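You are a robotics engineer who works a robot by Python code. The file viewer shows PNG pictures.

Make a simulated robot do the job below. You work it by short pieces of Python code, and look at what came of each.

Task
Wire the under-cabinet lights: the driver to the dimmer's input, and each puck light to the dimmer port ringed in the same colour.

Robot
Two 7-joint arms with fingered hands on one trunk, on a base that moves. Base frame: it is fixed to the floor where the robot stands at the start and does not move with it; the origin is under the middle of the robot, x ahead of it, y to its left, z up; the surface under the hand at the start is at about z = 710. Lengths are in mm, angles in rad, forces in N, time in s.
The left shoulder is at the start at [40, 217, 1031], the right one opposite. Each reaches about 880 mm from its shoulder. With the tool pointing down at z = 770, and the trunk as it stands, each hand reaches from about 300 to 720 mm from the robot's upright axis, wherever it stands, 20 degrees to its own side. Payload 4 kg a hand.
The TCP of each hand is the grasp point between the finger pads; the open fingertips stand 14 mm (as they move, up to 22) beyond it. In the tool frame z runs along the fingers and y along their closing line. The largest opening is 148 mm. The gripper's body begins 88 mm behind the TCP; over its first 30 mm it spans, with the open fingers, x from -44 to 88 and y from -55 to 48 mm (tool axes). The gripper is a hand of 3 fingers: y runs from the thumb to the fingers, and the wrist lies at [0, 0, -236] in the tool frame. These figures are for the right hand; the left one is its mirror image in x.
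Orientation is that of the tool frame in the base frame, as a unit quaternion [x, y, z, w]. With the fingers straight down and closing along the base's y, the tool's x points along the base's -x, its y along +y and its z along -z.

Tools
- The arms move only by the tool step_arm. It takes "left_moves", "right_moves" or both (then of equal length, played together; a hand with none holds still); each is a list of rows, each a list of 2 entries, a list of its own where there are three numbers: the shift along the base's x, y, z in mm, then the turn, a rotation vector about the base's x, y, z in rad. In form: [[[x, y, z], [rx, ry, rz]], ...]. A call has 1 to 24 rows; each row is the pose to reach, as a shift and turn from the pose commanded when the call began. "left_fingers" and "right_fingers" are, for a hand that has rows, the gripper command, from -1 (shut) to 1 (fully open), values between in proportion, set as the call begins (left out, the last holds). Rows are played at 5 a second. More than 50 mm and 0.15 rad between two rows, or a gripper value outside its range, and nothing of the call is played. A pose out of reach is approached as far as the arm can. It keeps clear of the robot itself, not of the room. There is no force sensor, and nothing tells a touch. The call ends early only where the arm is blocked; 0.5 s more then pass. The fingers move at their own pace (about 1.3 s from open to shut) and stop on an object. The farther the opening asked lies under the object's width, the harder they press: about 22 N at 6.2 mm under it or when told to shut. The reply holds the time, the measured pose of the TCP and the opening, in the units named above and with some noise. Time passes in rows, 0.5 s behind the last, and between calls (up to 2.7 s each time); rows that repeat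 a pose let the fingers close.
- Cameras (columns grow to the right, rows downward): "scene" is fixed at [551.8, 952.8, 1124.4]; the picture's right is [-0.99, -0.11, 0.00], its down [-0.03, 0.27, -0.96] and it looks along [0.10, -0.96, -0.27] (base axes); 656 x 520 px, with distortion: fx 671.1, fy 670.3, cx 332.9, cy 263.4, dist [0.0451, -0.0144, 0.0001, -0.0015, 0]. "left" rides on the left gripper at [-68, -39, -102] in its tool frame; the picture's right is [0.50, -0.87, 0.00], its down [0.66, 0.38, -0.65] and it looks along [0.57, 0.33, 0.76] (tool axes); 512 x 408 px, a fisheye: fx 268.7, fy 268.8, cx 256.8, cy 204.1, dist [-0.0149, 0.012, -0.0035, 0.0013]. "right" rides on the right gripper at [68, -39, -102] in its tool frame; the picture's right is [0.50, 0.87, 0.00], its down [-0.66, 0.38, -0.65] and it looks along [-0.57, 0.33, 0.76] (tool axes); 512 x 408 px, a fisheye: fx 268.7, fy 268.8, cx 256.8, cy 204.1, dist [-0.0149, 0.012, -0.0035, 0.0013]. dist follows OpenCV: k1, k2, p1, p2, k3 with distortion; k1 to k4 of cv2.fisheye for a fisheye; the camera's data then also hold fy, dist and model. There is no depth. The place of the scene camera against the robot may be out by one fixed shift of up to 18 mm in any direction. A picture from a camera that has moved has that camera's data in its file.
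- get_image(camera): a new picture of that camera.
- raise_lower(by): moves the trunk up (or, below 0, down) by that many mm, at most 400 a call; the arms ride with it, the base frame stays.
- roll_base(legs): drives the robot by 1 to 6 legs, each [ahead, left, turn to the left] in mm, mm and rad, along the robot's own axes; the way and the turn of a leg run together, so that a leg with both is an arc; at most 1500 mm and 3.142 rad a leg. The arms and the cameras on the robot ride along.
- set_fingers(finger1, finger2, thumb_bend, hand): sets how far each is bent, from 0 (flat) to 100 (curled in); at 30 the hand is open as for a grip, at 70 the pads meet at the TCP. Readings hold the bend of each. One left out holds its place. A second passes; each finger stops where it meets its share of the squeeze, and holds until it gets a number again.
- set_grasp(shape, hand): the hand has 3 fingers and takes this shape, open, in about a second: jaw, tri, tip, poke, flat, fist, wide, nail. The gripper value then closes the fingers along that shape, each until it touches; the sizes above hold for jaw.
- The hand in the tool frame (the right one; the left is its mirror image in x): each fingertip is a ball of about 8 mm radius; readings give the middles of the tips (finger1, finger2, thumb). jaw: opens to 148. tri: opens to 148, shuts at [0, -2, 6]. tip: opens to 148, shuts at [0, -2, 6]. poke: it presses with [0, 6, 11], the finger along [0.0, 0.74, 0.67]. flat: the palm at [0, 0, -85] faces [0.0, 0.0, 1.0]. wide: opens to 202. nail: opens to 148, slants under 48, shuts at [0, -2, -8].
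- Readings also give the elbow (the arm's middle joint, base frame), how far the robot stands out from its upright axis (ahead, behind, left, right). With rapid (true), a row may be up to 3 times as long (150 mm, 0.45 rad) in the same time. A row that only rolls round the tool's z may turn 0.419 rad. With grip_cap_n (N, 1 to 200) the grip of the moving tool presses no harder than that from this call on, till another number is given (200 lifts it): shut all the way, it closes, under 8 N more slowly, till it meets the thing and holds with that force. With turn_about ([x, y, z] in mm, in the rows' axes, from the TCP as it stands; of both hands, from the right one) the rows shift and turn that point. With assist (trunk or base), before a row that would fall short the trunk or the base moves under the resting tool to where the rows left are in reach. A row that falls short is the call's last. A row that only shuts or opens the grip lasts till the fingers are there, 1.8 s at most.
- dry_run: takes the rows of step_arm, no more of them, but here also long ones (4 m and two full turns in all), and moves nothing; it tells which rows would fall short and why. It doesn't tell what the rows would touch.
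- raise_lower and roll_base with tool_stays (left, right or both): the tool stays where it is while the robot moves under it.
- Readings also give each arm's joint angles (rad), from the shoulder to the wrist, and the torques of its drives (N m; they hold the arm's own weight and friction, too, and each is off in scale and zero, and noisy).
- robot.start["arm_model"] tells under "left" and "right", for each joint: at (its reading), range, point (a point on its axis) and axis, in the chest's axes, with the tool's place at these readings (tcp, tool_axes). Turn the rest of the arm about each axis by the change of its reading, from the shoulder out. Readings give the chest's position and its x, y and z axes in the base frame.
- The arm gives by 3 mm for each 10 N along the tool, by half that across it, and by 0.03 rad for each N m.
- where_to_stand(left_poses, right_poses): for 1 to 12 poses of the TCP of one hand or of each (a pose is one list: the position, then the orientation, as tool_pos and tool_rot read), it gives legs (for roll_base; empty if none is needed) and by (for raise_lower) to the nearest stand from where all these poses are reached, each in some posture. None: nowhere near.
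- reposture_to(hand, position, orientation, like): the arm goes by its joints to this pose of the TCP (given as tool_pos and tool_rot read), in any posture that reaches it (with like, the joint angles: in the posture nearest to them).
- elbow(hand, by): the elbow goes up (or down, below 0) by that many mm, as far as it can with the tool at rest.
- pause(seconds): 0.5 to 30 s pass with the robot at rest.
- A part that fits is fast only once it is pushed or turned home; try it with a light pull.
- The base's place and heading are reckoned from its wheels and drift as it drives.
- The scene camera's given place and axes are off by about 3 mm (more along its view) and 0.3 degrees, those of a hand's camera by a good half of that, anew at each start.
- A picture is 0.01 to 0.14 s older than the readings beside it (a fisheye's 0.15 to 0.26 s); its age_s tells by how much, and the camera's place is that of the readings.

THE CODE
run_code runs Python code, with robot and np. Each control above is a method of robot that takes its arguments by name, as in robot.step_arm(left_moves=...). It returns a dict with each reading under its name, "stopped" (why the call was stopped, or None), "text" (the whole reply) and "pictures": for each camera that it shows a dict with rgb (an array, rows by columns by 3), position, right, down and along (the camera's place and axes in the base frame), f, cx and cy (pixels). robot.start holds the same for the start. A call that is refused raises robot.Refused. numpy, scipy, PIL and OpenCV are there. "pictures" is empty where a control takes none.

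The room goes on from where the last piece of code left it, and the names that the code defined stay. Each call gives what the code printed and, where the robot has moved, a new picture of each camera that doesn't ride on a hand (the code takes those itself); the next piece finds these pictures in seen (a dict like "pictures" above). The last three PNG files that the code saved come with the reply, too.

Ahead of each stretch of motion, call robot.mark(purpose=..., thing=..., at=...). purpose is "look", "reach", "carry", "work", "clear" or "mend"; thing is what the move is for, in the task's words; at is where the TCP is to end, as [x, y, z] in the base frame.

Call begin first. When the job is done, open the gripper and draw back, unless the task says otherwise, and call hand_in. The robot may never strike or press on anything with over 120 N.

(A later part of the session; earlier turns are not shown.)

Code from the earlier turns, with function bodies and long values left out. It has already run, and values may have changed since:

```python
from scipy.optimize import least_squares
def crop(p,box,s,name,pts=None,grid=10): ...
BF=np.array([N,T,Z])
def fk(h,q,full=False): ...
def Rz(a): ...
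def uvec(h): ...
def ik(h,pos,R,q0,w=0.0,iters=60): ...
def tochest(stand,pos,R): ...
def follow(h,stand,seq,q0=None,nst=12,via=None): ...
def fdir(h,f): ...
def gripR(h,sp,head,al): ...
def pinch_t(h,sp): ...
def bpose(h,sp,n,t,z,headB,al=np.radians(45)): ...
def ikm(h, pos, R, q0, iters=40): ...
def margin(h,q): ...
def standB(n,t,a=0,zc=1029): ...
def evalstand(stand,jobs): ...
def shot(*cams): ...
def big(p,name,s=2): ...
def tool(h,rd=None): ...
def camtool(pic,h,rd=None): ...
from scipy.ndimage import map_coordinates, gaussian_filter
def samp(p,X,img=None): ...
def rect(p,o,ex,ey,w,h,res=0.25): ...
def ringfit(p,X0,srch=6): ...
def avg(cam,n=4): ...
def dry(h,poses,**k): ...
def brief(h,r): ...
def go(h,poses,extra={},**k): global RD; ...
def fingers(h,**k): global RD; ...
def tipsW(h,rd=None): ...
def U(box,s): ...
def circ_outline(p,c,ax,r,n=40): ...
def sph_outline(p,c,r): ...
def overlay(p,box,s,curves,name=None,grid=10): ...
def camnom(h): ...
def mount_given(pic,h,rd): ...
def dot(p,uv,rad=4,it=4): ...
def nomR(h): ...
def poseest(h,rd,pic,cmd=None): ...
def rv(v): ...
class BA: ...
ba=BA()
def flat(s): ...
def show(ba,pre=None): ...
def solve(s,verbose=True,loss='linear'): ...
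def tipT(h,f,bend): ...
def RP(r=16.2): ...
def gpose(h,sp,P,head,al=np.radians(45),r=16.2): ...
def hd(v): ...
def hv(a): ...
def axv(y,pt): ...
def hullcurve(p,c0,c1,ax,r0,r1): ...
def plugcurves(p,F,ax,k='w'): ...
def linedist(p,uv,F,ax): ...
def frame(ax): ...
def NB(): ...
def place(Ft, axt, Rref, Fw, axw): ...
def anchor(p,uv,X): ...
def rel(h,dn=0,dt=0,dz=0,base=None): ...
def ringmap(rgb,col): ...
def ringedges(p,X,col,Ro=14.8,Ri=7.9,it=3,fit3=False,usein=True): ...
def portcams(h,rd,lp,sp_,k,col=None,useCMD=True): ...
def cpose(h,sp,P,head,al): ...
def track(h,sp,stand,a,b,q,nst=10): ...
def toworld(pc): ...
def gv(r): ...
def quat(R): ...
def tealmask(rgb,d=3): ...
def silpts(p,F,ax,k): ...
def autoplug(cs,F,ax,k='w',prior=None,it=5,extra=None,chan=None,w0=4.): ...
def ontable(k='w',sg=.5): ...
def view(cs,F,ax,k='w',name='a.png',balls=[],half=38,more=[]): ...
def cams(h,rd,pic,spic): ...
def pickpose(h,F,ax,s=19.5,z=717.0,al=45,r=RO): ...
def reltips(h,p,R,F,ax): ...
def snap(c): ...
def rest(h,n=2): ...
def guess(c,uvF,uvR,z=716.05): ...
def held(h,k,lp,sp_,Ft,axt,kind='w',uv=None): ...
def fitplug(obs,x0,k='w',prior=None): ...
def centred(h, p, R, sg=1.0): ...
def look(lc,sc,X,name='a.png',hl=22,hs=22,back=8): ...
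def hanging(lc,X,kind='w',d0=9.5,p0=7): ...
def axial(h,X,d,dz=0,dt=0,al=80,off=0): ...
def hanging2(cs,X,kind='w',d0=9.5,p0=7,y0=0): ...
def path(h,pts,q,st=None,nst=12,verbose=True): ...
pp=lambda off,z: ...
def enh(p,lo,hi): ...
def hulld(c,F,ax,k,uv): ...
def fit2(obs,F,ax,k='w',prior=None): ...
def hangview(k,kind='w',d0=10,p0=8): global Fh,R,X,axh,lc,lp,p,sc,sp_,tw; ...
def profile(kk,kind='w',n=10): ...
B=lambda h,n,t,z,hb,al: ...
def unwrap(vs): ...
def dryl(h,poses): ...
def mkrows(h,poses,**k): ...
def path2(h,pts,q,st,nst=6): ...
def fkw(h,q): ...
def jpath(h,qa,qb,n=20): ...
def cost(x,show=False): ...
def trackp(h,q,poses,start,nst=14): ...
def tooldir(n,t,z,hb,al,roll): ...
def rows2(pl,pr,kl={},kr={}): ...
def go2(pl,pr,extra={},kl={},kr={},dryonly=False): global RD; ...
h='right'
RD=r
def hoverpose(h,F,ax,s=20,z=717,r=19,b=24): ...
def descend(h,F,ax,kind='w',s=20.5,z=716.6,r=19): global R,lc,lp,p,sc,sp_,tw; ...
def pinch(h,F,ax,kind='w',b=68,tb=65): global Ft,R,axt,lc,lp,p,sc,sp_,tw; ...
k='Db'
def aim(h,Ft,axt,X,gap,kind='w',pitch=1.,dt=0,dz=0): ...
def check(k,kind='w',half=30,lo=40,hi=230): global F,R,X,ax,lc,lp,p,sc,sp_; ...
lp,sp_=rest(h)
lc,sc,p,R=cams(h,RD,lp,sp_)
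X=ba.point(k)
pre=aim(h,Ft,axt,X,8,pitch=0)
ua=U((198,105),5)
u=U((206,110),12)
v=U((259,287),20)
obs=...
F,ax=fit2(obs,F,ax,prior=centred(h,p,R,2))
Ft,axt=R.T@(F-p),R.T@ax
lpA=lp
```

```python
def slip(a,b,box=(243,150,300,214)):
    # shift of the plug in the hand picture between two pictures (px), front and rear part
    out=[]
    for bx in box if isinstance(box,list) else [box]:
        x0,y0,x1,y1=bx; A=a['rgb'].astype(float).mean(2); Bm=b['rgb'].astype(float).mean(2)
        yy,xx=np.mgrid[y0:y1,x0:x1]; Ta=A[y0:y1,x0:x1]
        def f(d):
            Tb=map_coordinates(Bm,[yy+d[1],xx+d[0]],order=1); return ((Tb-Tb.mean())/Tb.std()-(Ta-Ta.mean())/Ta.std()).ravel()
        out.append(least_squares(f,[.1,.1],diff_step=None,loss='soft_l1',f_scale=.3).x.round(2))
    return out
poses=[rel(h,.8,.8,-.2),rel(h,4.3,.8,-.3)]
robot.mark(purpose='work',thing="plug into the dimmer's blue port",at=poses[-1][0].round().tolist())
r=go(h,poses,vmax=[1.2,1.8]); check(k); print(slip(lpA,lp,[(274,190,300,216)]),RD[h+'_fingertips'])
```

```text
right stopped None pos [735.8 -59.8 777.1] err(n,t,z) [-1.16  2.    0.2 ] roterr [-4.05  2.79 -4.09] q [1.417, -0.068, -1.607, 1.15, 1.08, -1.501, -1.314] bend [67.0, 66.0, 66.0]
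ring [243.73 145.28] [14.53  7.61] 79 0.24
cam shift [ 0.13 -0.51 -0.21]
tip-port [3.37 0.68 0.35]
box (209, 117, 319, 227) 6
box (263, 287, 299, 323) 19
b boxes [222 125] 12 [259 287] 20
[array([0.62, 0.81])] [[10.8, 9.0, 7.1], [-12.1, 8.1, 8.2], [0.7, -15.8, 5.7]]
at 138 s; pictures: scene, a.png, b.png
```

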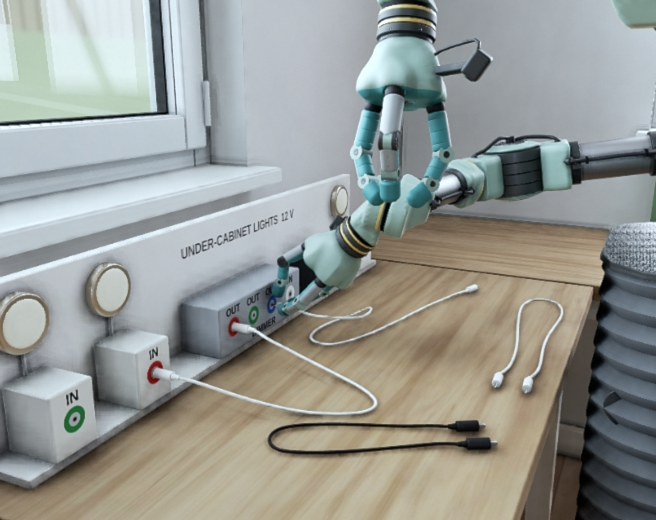

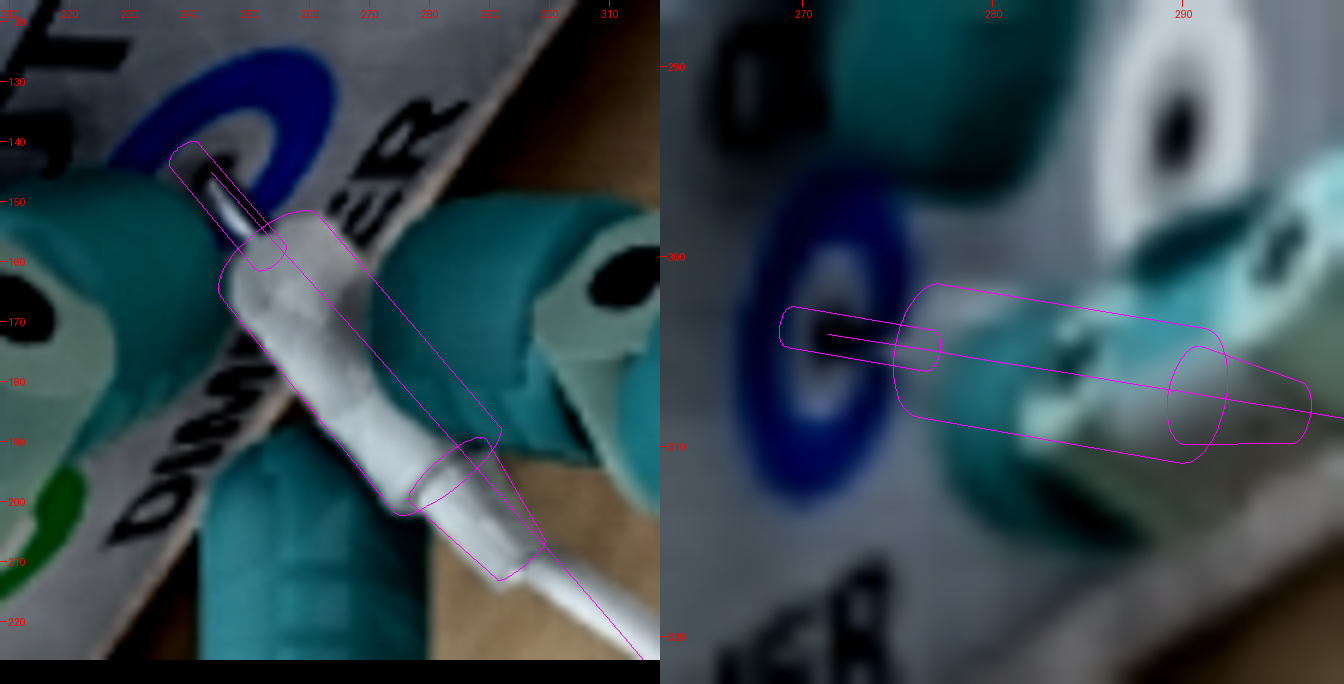

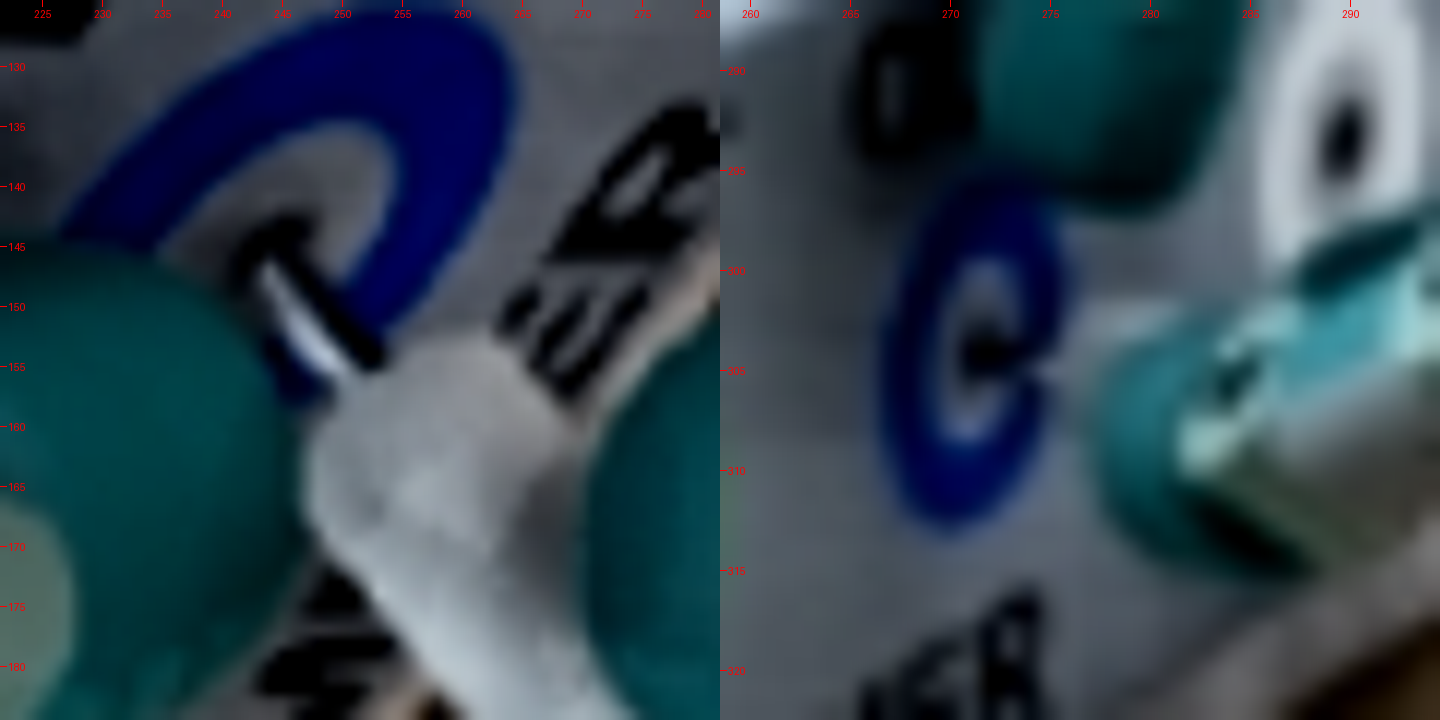

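```python
r=go(h,[rel(h,2,-.4,-.4)],vmax=1.5); check(k); print(slip(lpA,lp,[(274,190,300,216),(272,150,300,185)]),RD[h+'_fingertips'],RD[h+'_joint torques'])
```

```text
right stopped None pos [738.1 -62.1 777.7] err(n,t,z) [-0.23  0.99  1.2 ] roterr [-3.17  5.39 -3.2 ] q [1.417, -0.068, -1.607, 1.141, 1.079, -1.494, -1.325] bend [66.0, 65.0, 66.0]
ring [244.23 148.87] [14.67  7.73] 74 0.15
cam shift [-0.37 -0.61 -0.6 ]
tip-port [ 5.01 -0.57  0.24]
box (209, 117, 319, 227) 6
box (263, 287, 299, 323) 19
b boxes [223 128] 12 [259 287] 20
[array([2.51, 1.69]), array([2.07, 1.64])] [[10.5, 9.6, 7.3], [-12.0, 9.9, 7.9], [0.7, -15.8, 5.7]] [19.24, -1.5, 5.51, 0.45, -1.09, -0.24, -0.17]
at 139 s; pictures: scene, a.png, b.png
```

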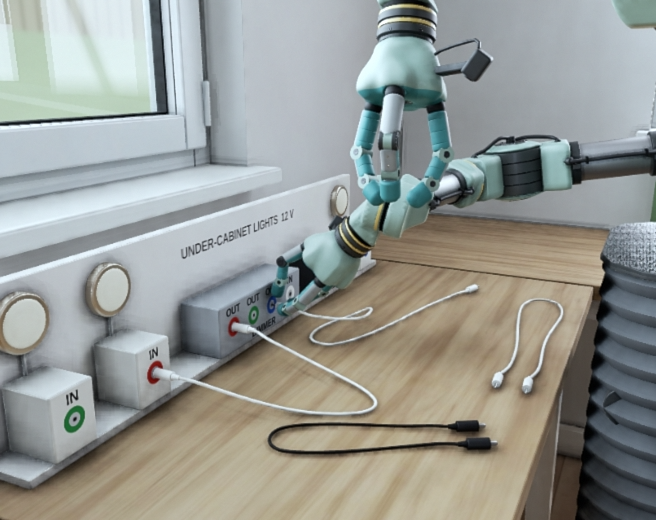

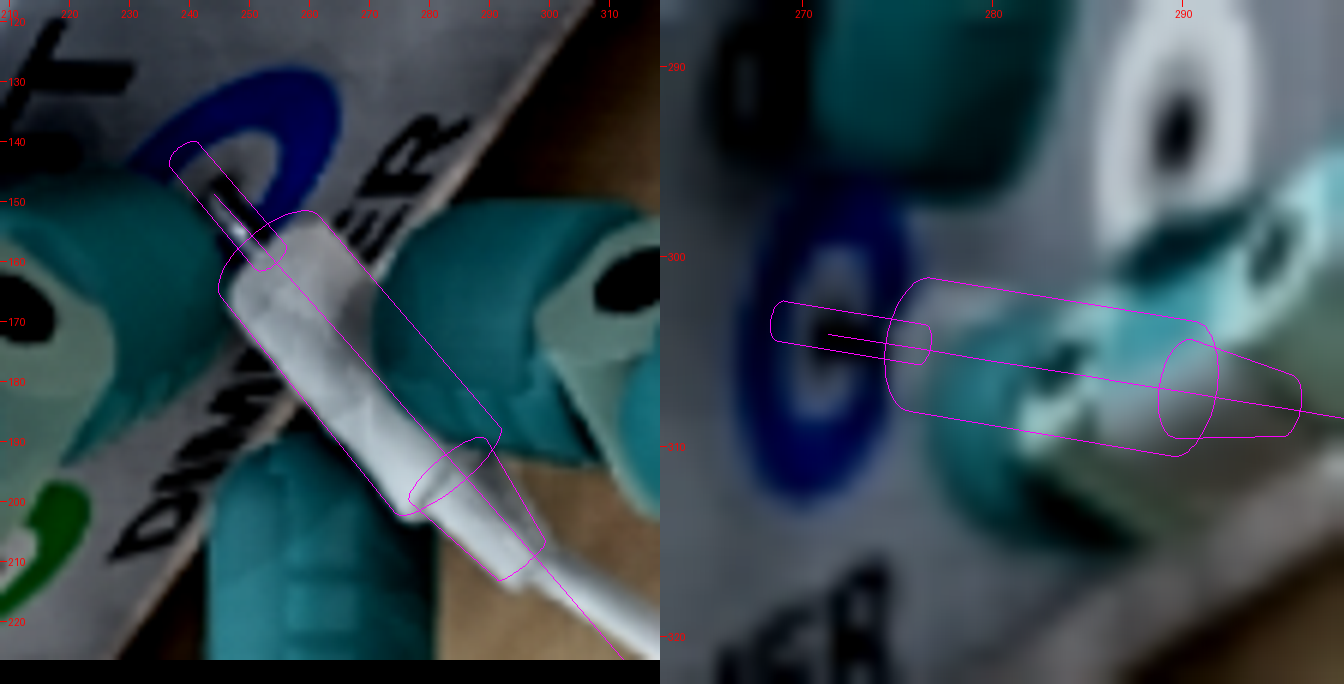

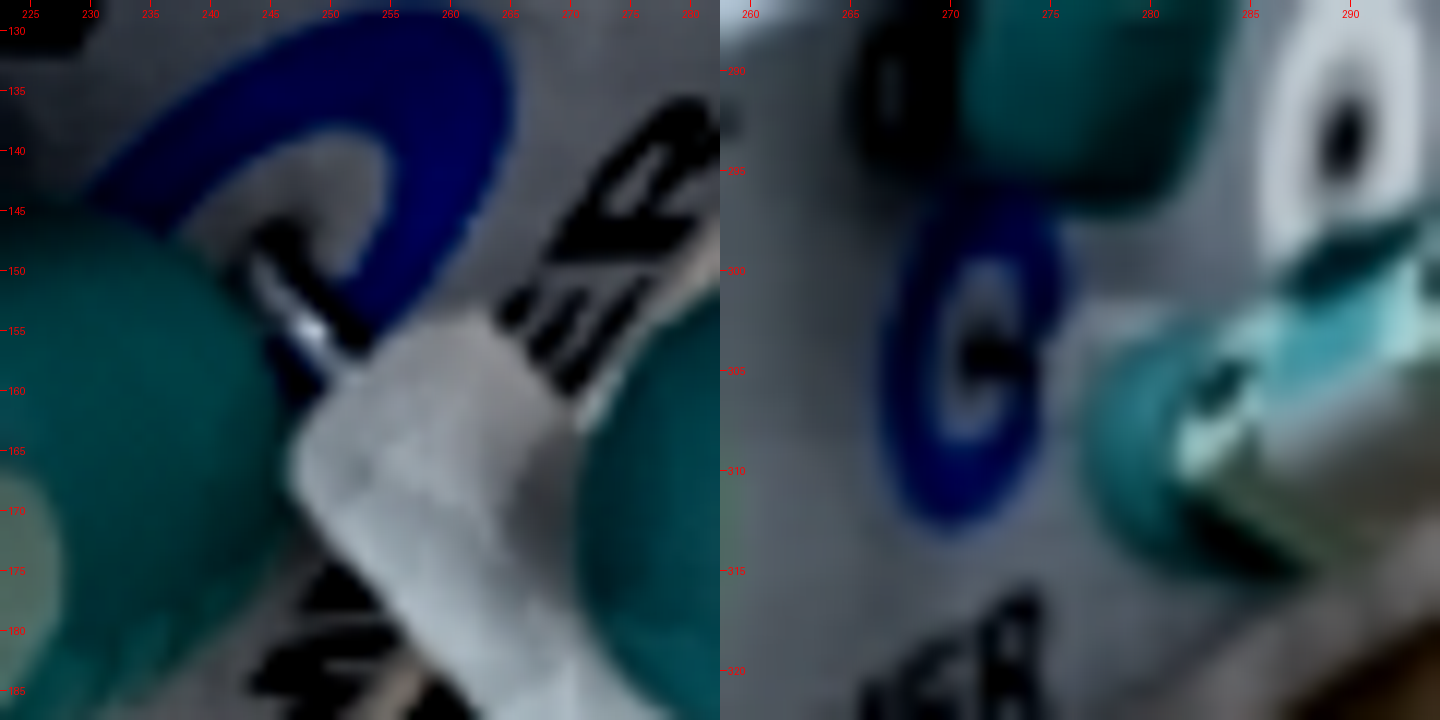

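```python
fingers(h,thumb_bend=69)
lpB=avg(h,3); print(slip(lp,lpB,[(274,190,300,216),(272,150,300,185)]))
s_=slip(lp,lpB,[(274,190,300,216)])[0]
if np.abs(s_).max()<.7:
    r=go(h,[rel(h,2.5,0,-.3)],vmax=1.5)
check(k); print(slip(lpA,lp,[(274,190,300,216),(272,150,300,185)]),RD[h+'_fingertips'],RD[h+'_joint torques'])
```

```text
[67.0, 64.0, 69.0] [[7.9, 12.0, 5.5], [-14.1, 10.0, 7.2], [0.7, -10.7, 5.6]] None
[array([-0.47,  3.48]), array([0.56, 2.89])]
ring [245.03 149.8 ] [14.59  7.57] 72 0.09
cam shift [ 0.64 -0.47  0.14]
tip-port [ 5.68 -0.69  0.42]
box (209, 117, 319, 227) 6
box (263, 287, 299, 323) 19
b boxes [224 129] 12 [259 287] 20
[array([1.3 , 4.64]), array([3.16, 6.29])] [[7.9, 12.0, 5.5], [-14.1, 10.0, 7.2], [0.7, -10.7, 5.6]] [18.93, -1.36, 4.86, 1.19, -0.69, -0.13, -0.14]
at 140 s; pictures: scene, a.png, b.png
```

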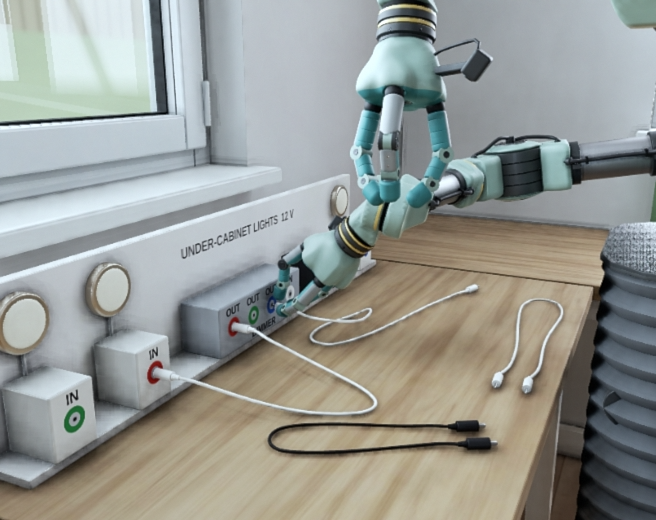

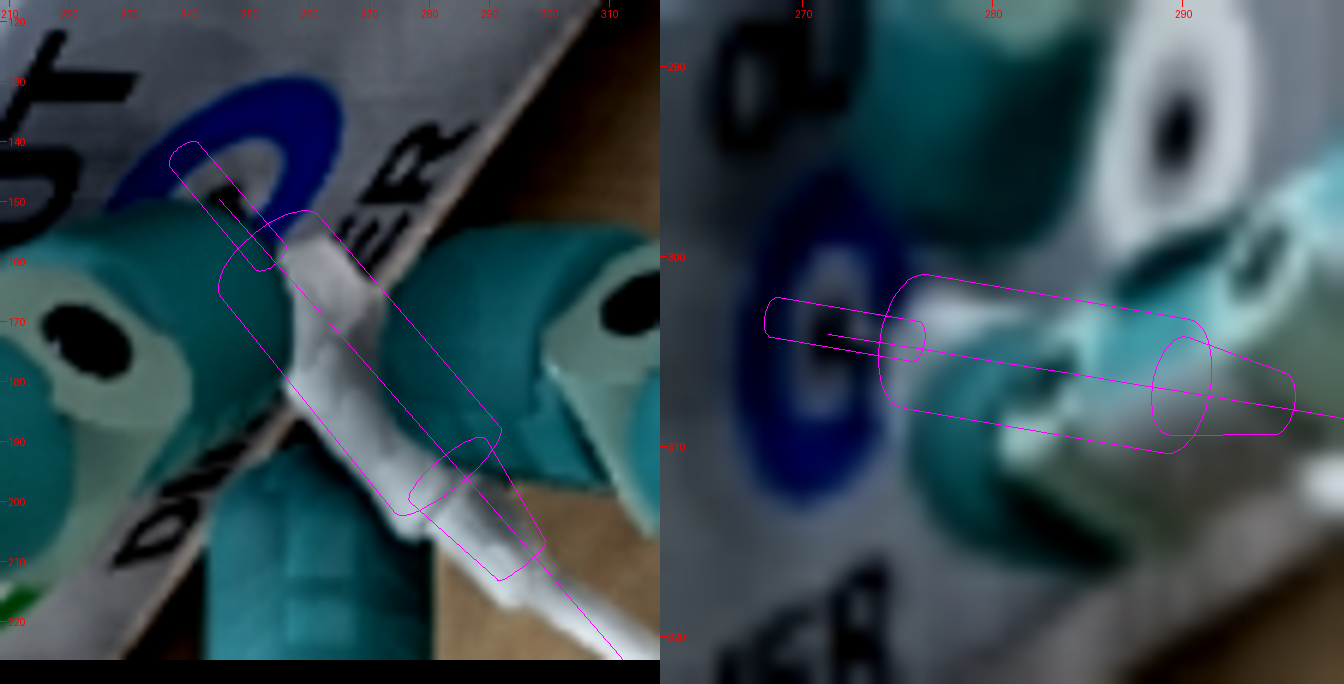

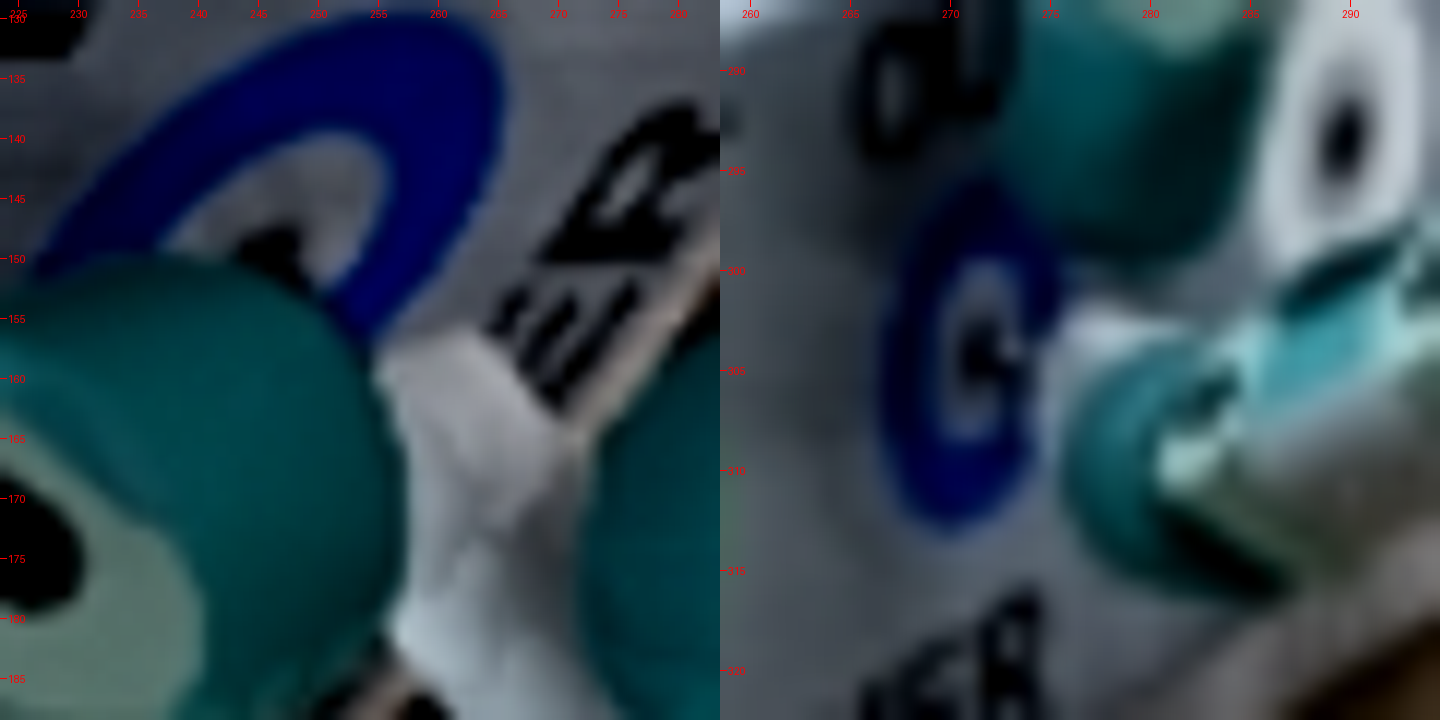

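```python
lpB=lp
r=go(h,[rel(h,.3,-2.2,.6),rel(h,2.5,-2.6,.8)],vmax=[2,1.5])
check(k); print(slip(lpB,lp,[(274,192,300,218),(274,155,300,188)]),RD[h+'_fingertips'],RD[h+'_joint torques'])
```

```text
right stopped None pos [737.8 -64.9 777.3] err(n,t,z) [-2.1   0.84 -0.  ] roterr [-4.05  2.79 -4.09] q [1.417, -0.063, -1.606, 1.138, 1.079, -1.487, -1.332] bend [67.0, 63.0, 69.0]
ring [245.23 154.46] [14.54  7.53] 55 0.08
cam shift [ 0.13 -0.31 -0.11]
tip-port [ 7.2  -2.86  0.82]
box (209, 117, 319, 227) 6
box (263, 286, 299, 322) 19
b boxes [224 134] 12 [259 287] 20
[array([1.62, 2.28]), array([1.28, 1.98])] [[8.0, 13.1, 5.7], [-14.8, 10.4, 7.7], [0.7, -10.7, 5.6]] [19.63, -1.16, 5.27, 0.48, -1.05, -0.33, -0.21]
at 141 s; pictures: scene, a.png, b.png
```

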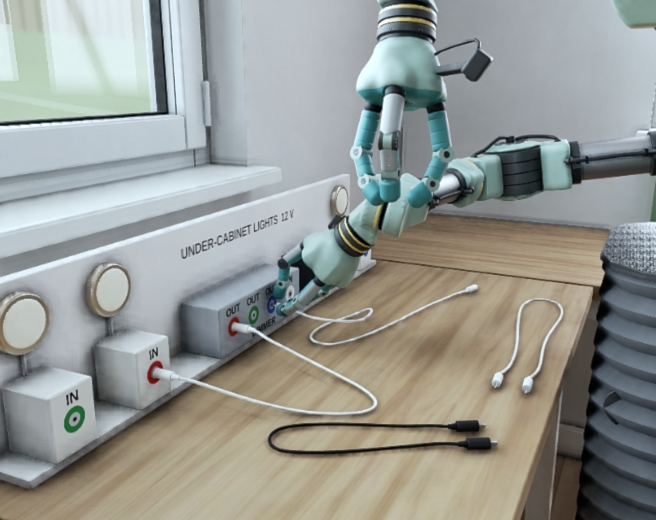

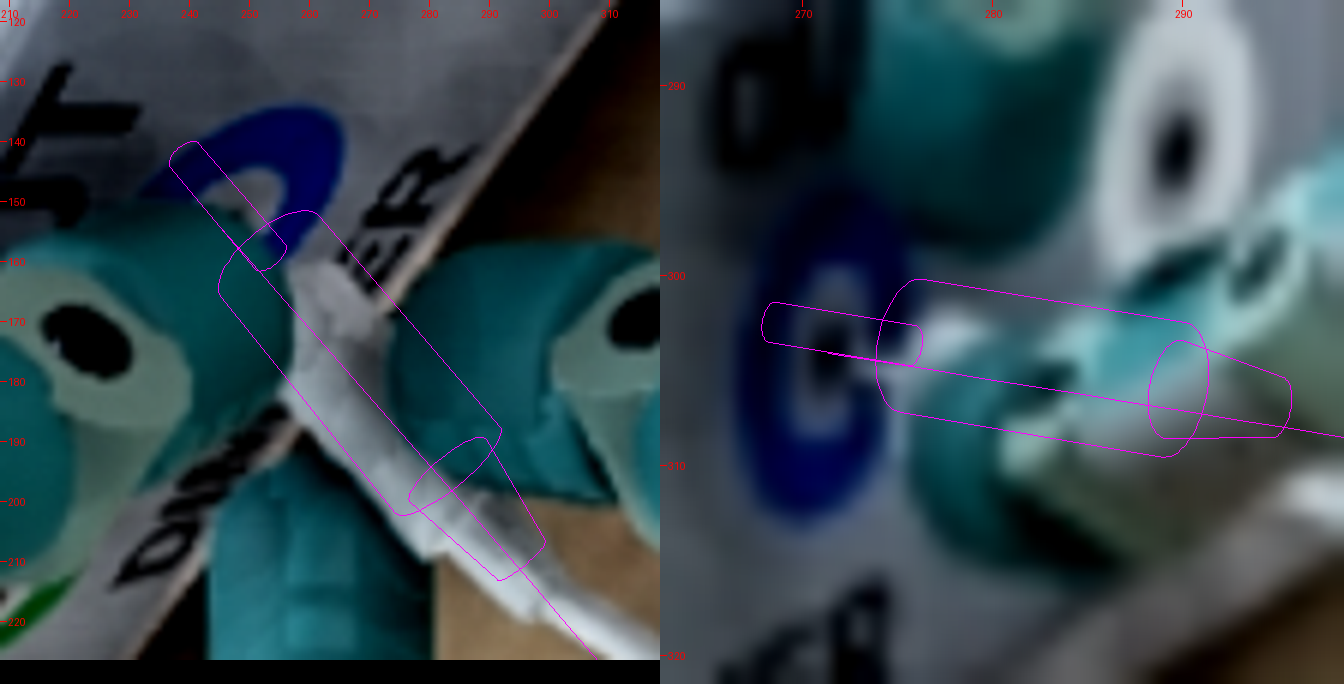

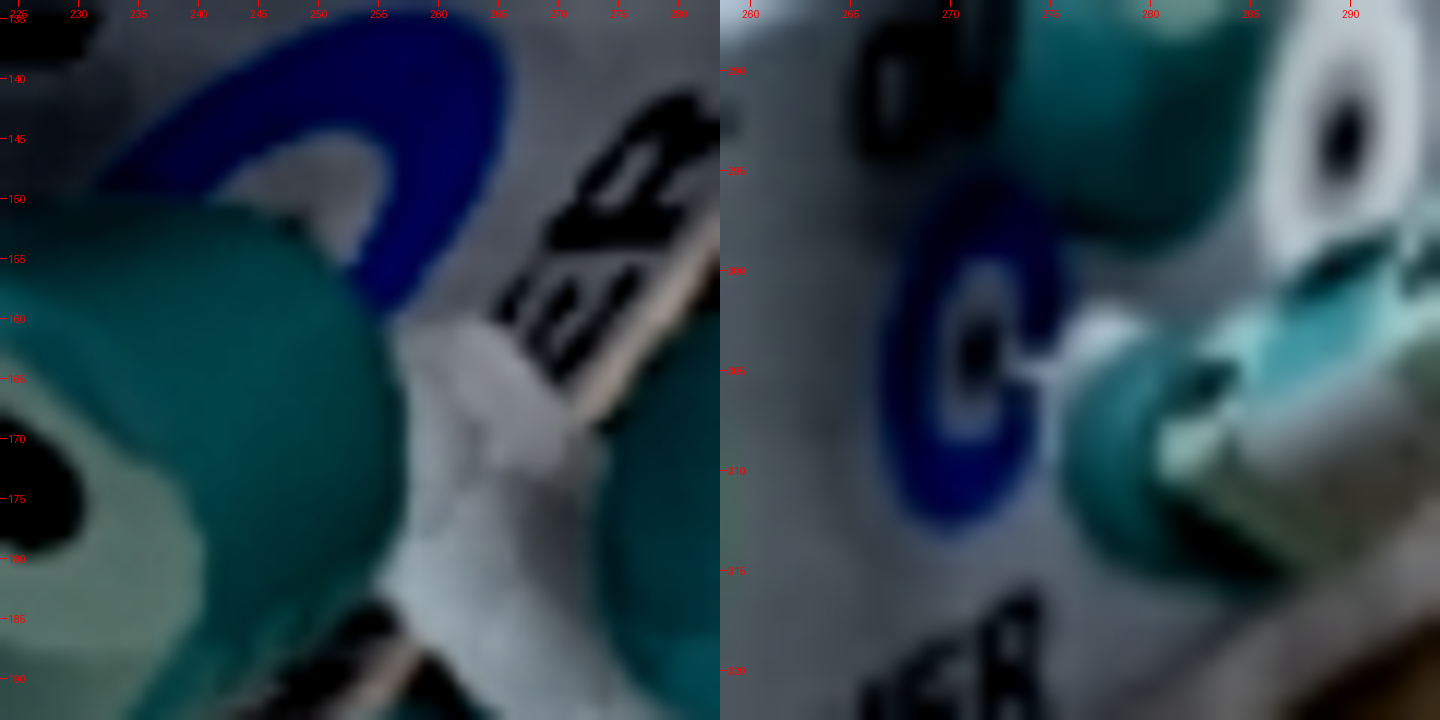

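```python
crop(enh(lp,20,200),(235,140,315,230),10,'b.png',grid=5); crop(enh(sp_,30,220),(262,288,318,324),18,'c.png',grid=5); big(lp,'a.png')
```

```text
at 141 s; pictures: b.png, c.png, a.png
```

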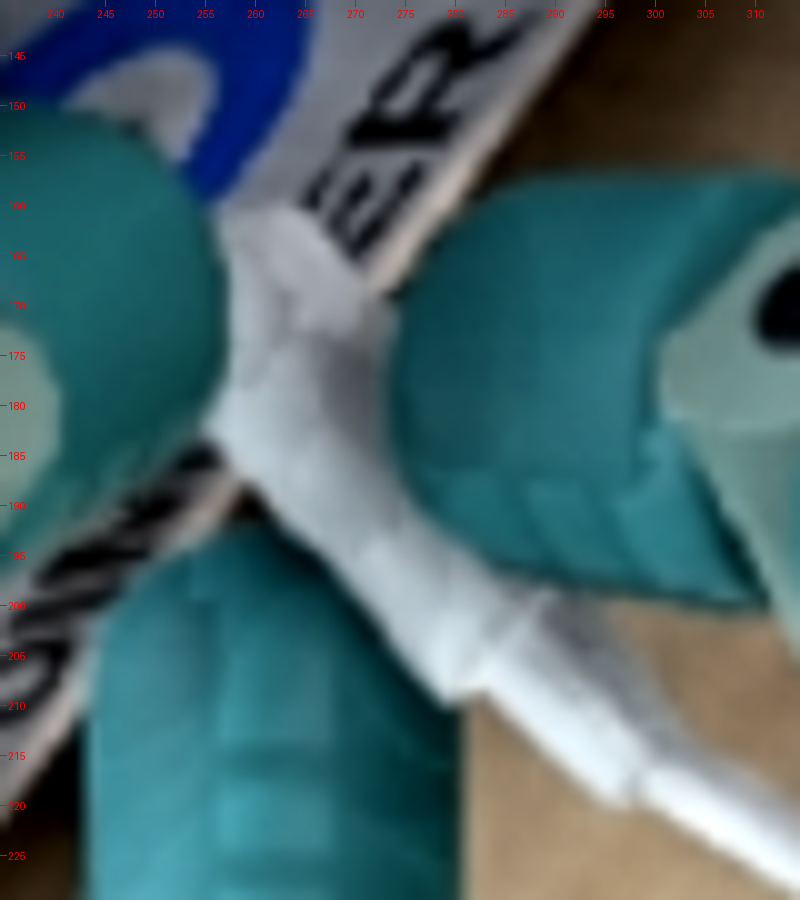

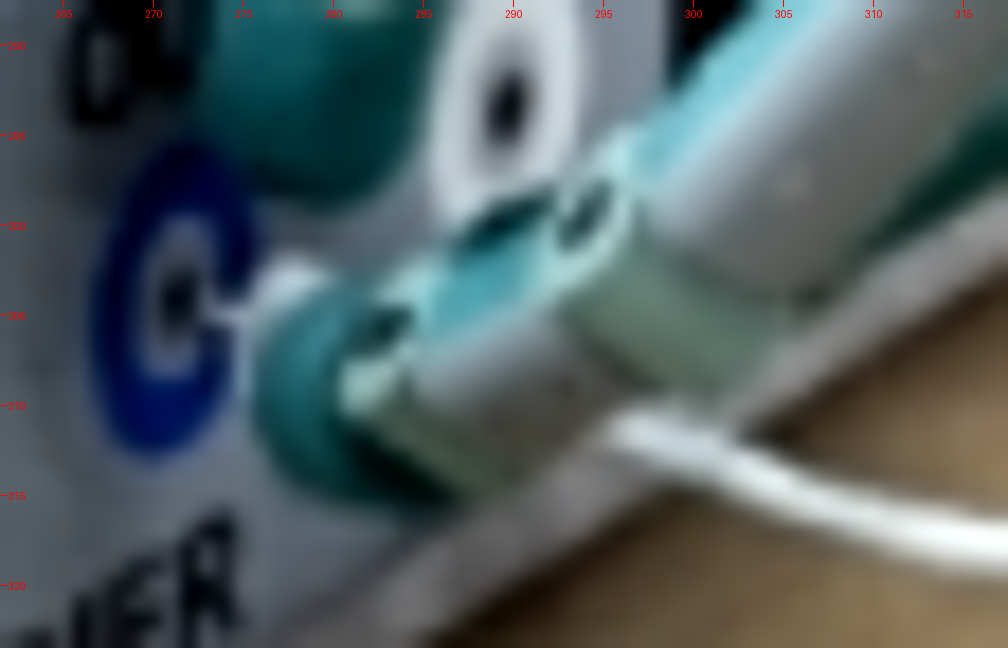

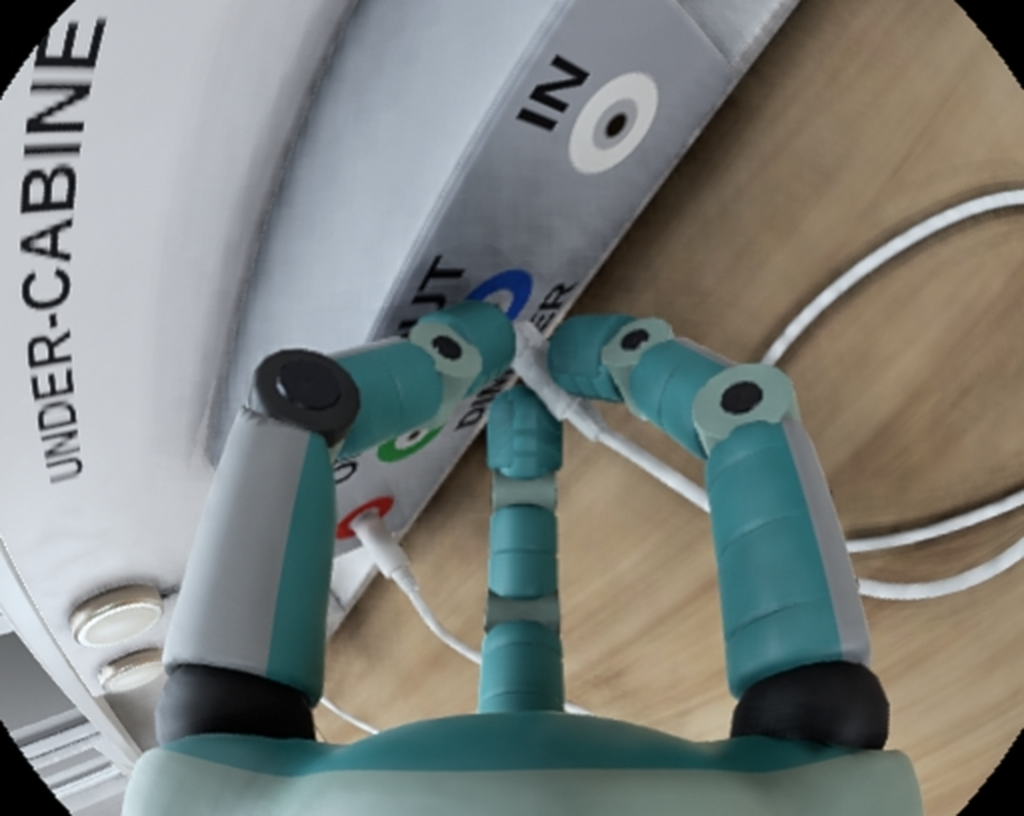

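```python
u=U((235,140),10); v=U((262,288),18)
obs=[(lc,'sil',u(*q),.4) for q in [(235,470),(290,530),(335,580),(320,232),(355,275),(280,205),(448,710)]]+[(lc,'e',u(652,775),.7)]
obs+=[(sc,'sil',v(228,370),.4),(sc,'sil',v(285,256),.4),(sc,'axis',v(640,428),.4),(sc,'axis',v(700,440),.4),(sc,'axis',v(220,314),.4)]
def thru(X,sg=.5):
    def pr(x):
        a=axv(x[3],x[4]); v_=x[:3]-X; return (v_-a*(v_@a))/sg
    return pr
F,ax=fit2(obs,X-NB()*10.5,NB(),prior=thru(X)); print('out',(X-F)@ax); tw=reltips(h,p,R,F,ax)
view([enh(lc,30,220),enh(sc,30,220)],F,ax,half=40,more=[[X-NB()*s_ for s_ in range(0,70,5)]])
```

```text
F [734.45 185.66 761.19] yawB -2.9 pitch 4.4 sd [0.2  0.16 0.25] [0.61 0.63] res [-0.6  0.7  0.3 -0.3  0.5  1.2  0.4 -0.1  0.9  0.4  0.1  0.7  1.4  0.9
  0.1  0.3  0.1]
out 10.114610424707713
tips rel [[-19.8, -12.5, 4.3], [-17.6, 10.5, 4.6], [-2.5, -4.3, 20.2]]
box (195, 108, 339, 252) 5
box (257, 282, 305, 330) 15
at 141 s; pictures: a.png
```

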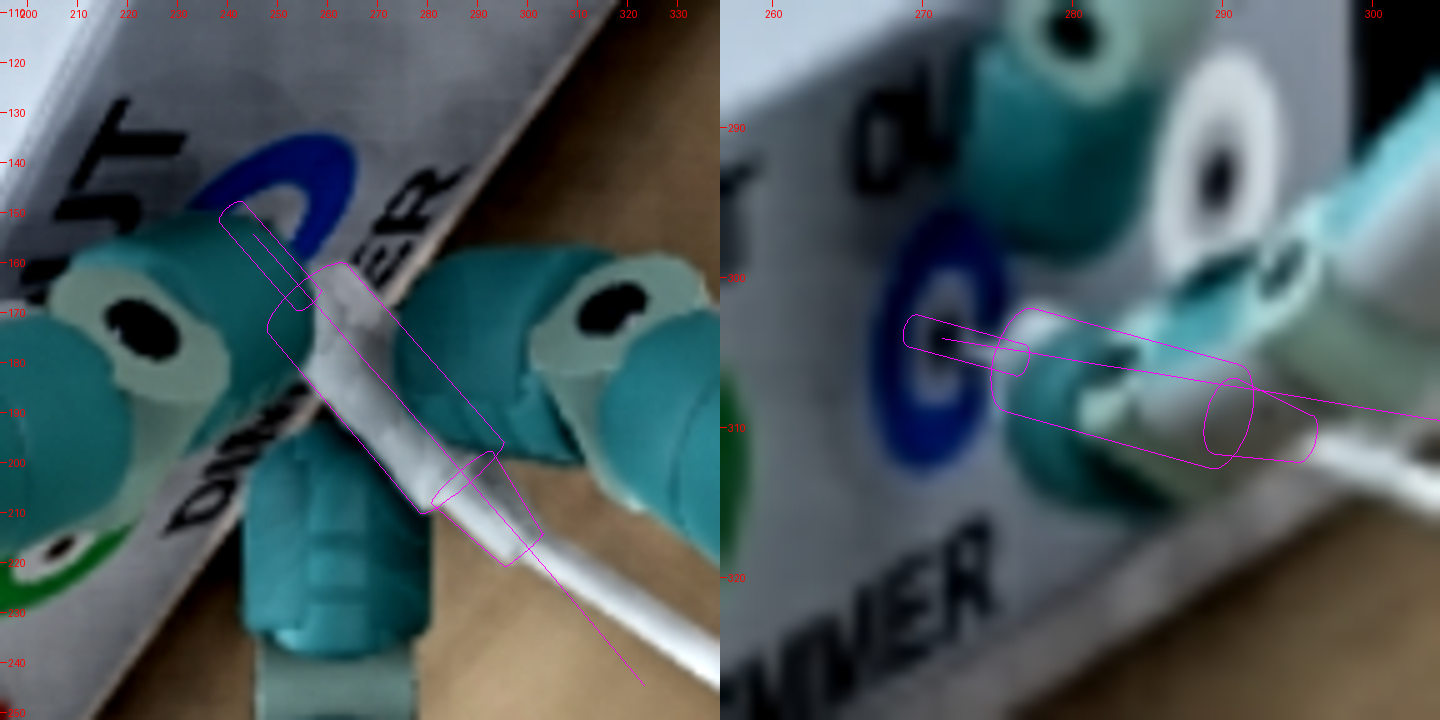

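```python
lpB=lp
r=go(h,[rel(h,.2,-1.2,2.2),rel(h,2,-1.4,2.8)],vmax=[2,1.3])
check(k); print(slip(lpB,lp,[(276,196,302,222),(276,158,300,190)]),RD[h+'_fingertips'],RD[h+'_joint torques'])
crop(enh(lp,20,200),(235,140,315,230),10,'b.png',grid=5); crop(enh(sp_,30,220),(262,288,318,324),18,'c.png',grid=5)
```

```text
right stopped None pos [740.1 -68.4 780. ] err(n,t,z) [-0.77 -0.31 -0.1 ] roterr [-4.67  6.45 -3.84] q [1.422, -0.063, -1.602, 1.134, 1.086, -1.485, -1.34] bend [67.0, 63.0, 69.0]
ring [248.67 157.69] [14.28  7.37] 51 0.09
cam shift [-0.77 -0.03 -0.47]
tip-port [ 8.89 -3.95  3.07]
box (209, 117, 319, 227) 6
box (262, 284, 298, 320) 19
b boxes [227 137] 12 [259 287] 20
[array([0.41, 0.86]), array([1.  , 1.96])] [[7.2, 13.5, 5.9], [-14.8, 10.4, 7.7], [0.7, -10.7, 5.6]] [19.91, -0.97, 5.1, 0.04, -1.2, -0.24, -0.21]
at 143 s; pictures: scene, a.png, b.png, c.png
```

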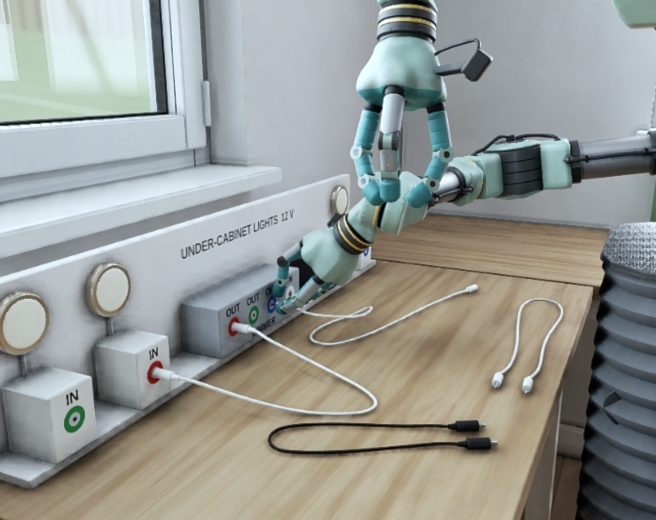

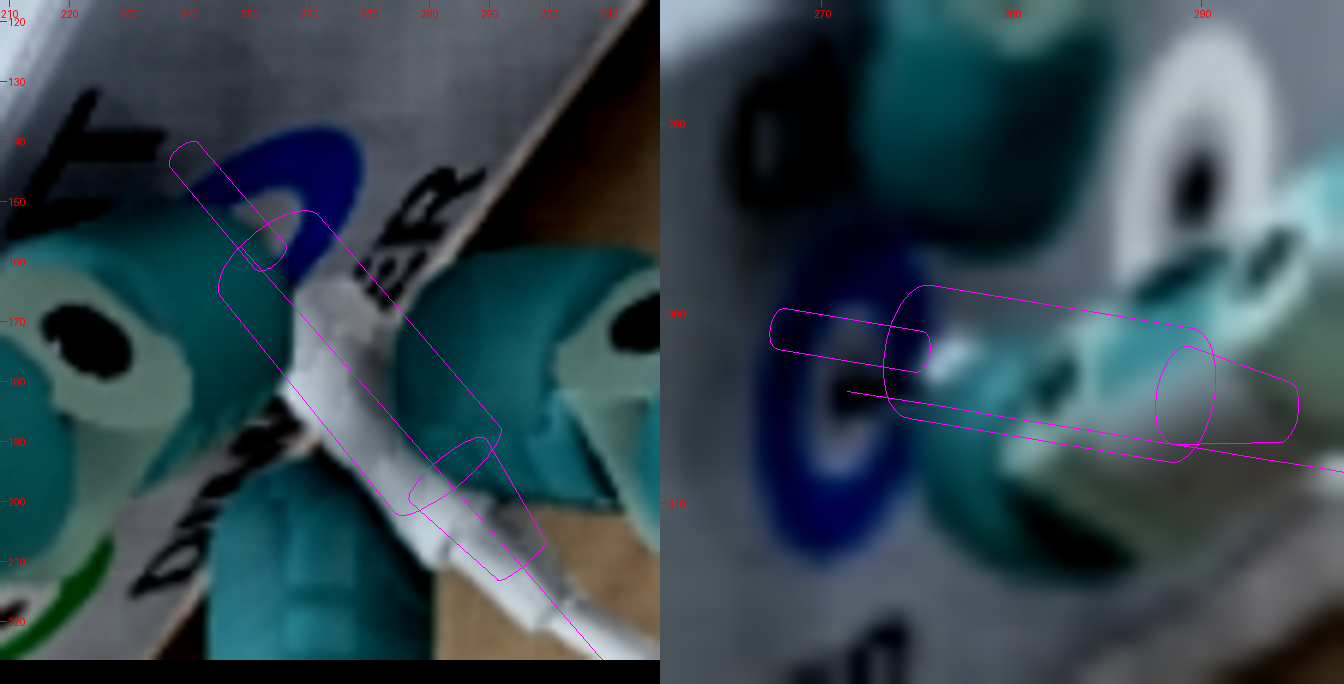

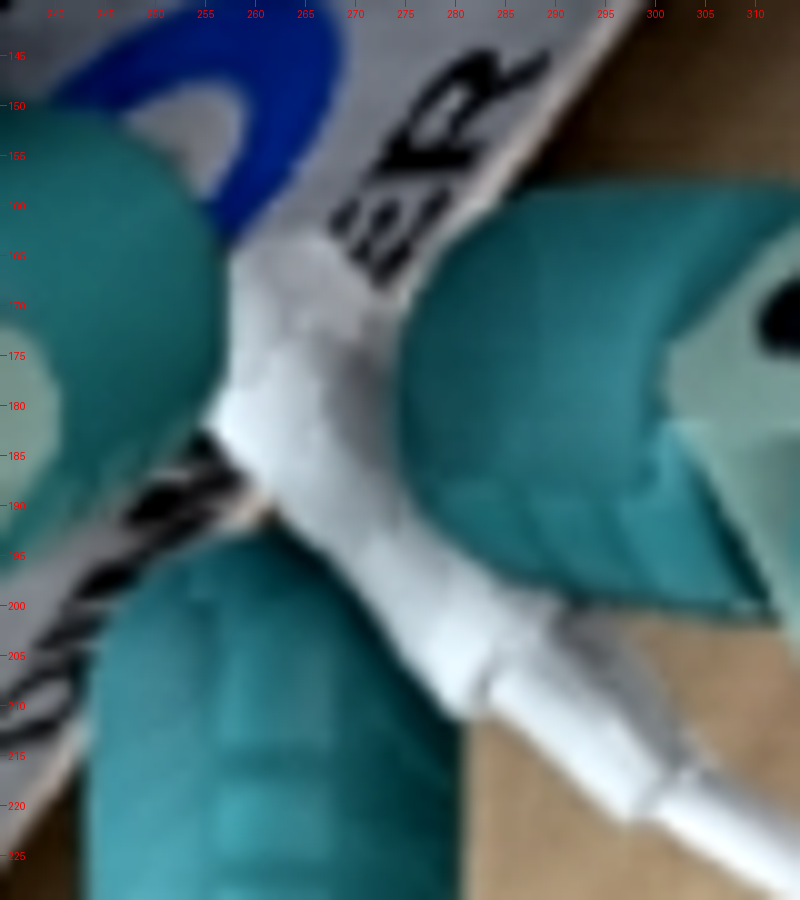

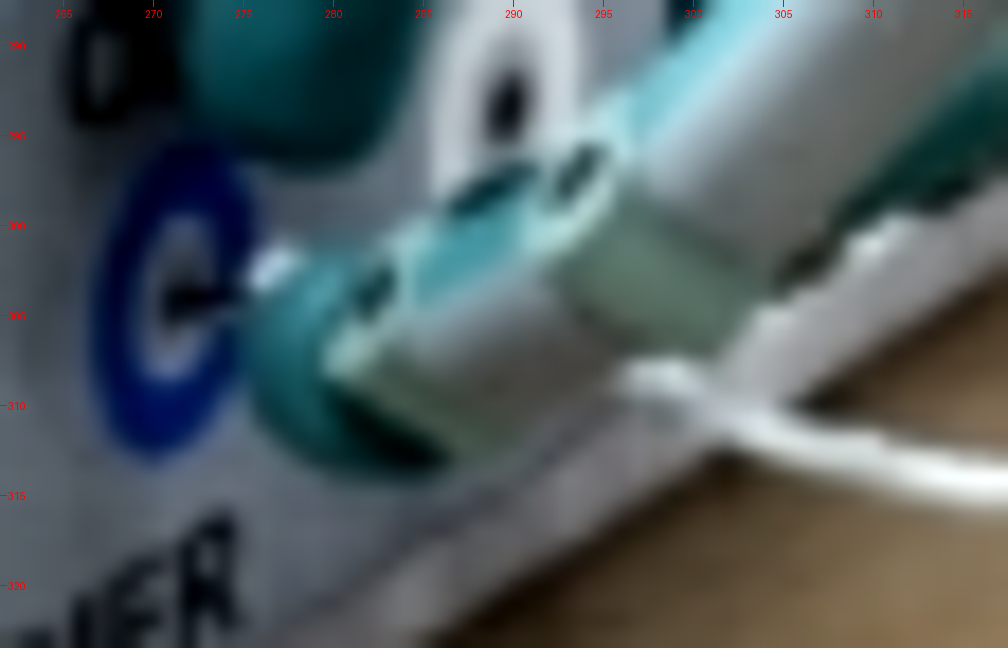

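```python
obs=[(lc,'sil',u(*q),.4) for q in [(240,468),(295,530),(338,580),(345,260),(380,297),(305,231),(458,720)]]+[(lc,'e',u(670,788),.7)]
obs+=[(sc,'sil',v(248,275),.5),(sc,'sil',v(282,246),.4),(sc,'axis',v(650,380),.4),(sc,'axis',v(225,302),.4)]
F,ax=fit2(obs,X-NB()*10.5,NB(),prior=thru(X)); print('out',(X-F)@ax); tw=reltips(h,p,R,F,ax)
view([enh(lc,30,220),enh(sc,30,220)],F,ax,half=40,more=[[X-NB()*s_ for s_ in range(0,70,5)]])
```

```text
F [734.72 185.22 762.18] yawB -0.1 pitch 0.4 sd [0.29 0.17 0.27] [0.65 0.81] res [-0.2  1.   0.3 -0.3  0.8  0.4  0.3  0.6  0.9 -0.7  0.1  0.2  0.4  0.1
  0.4  0.7]
out 9.800044776125109
tips rel [[-19.3, -11.3, 3.8], [-16.0, 10.7, 4.7], [-2.7, -4.7, 21.3]]
box (197, 110, 341, 254) 5
box (257, 281, 305, 329) 15
at 143 s; pictures: a.png
```

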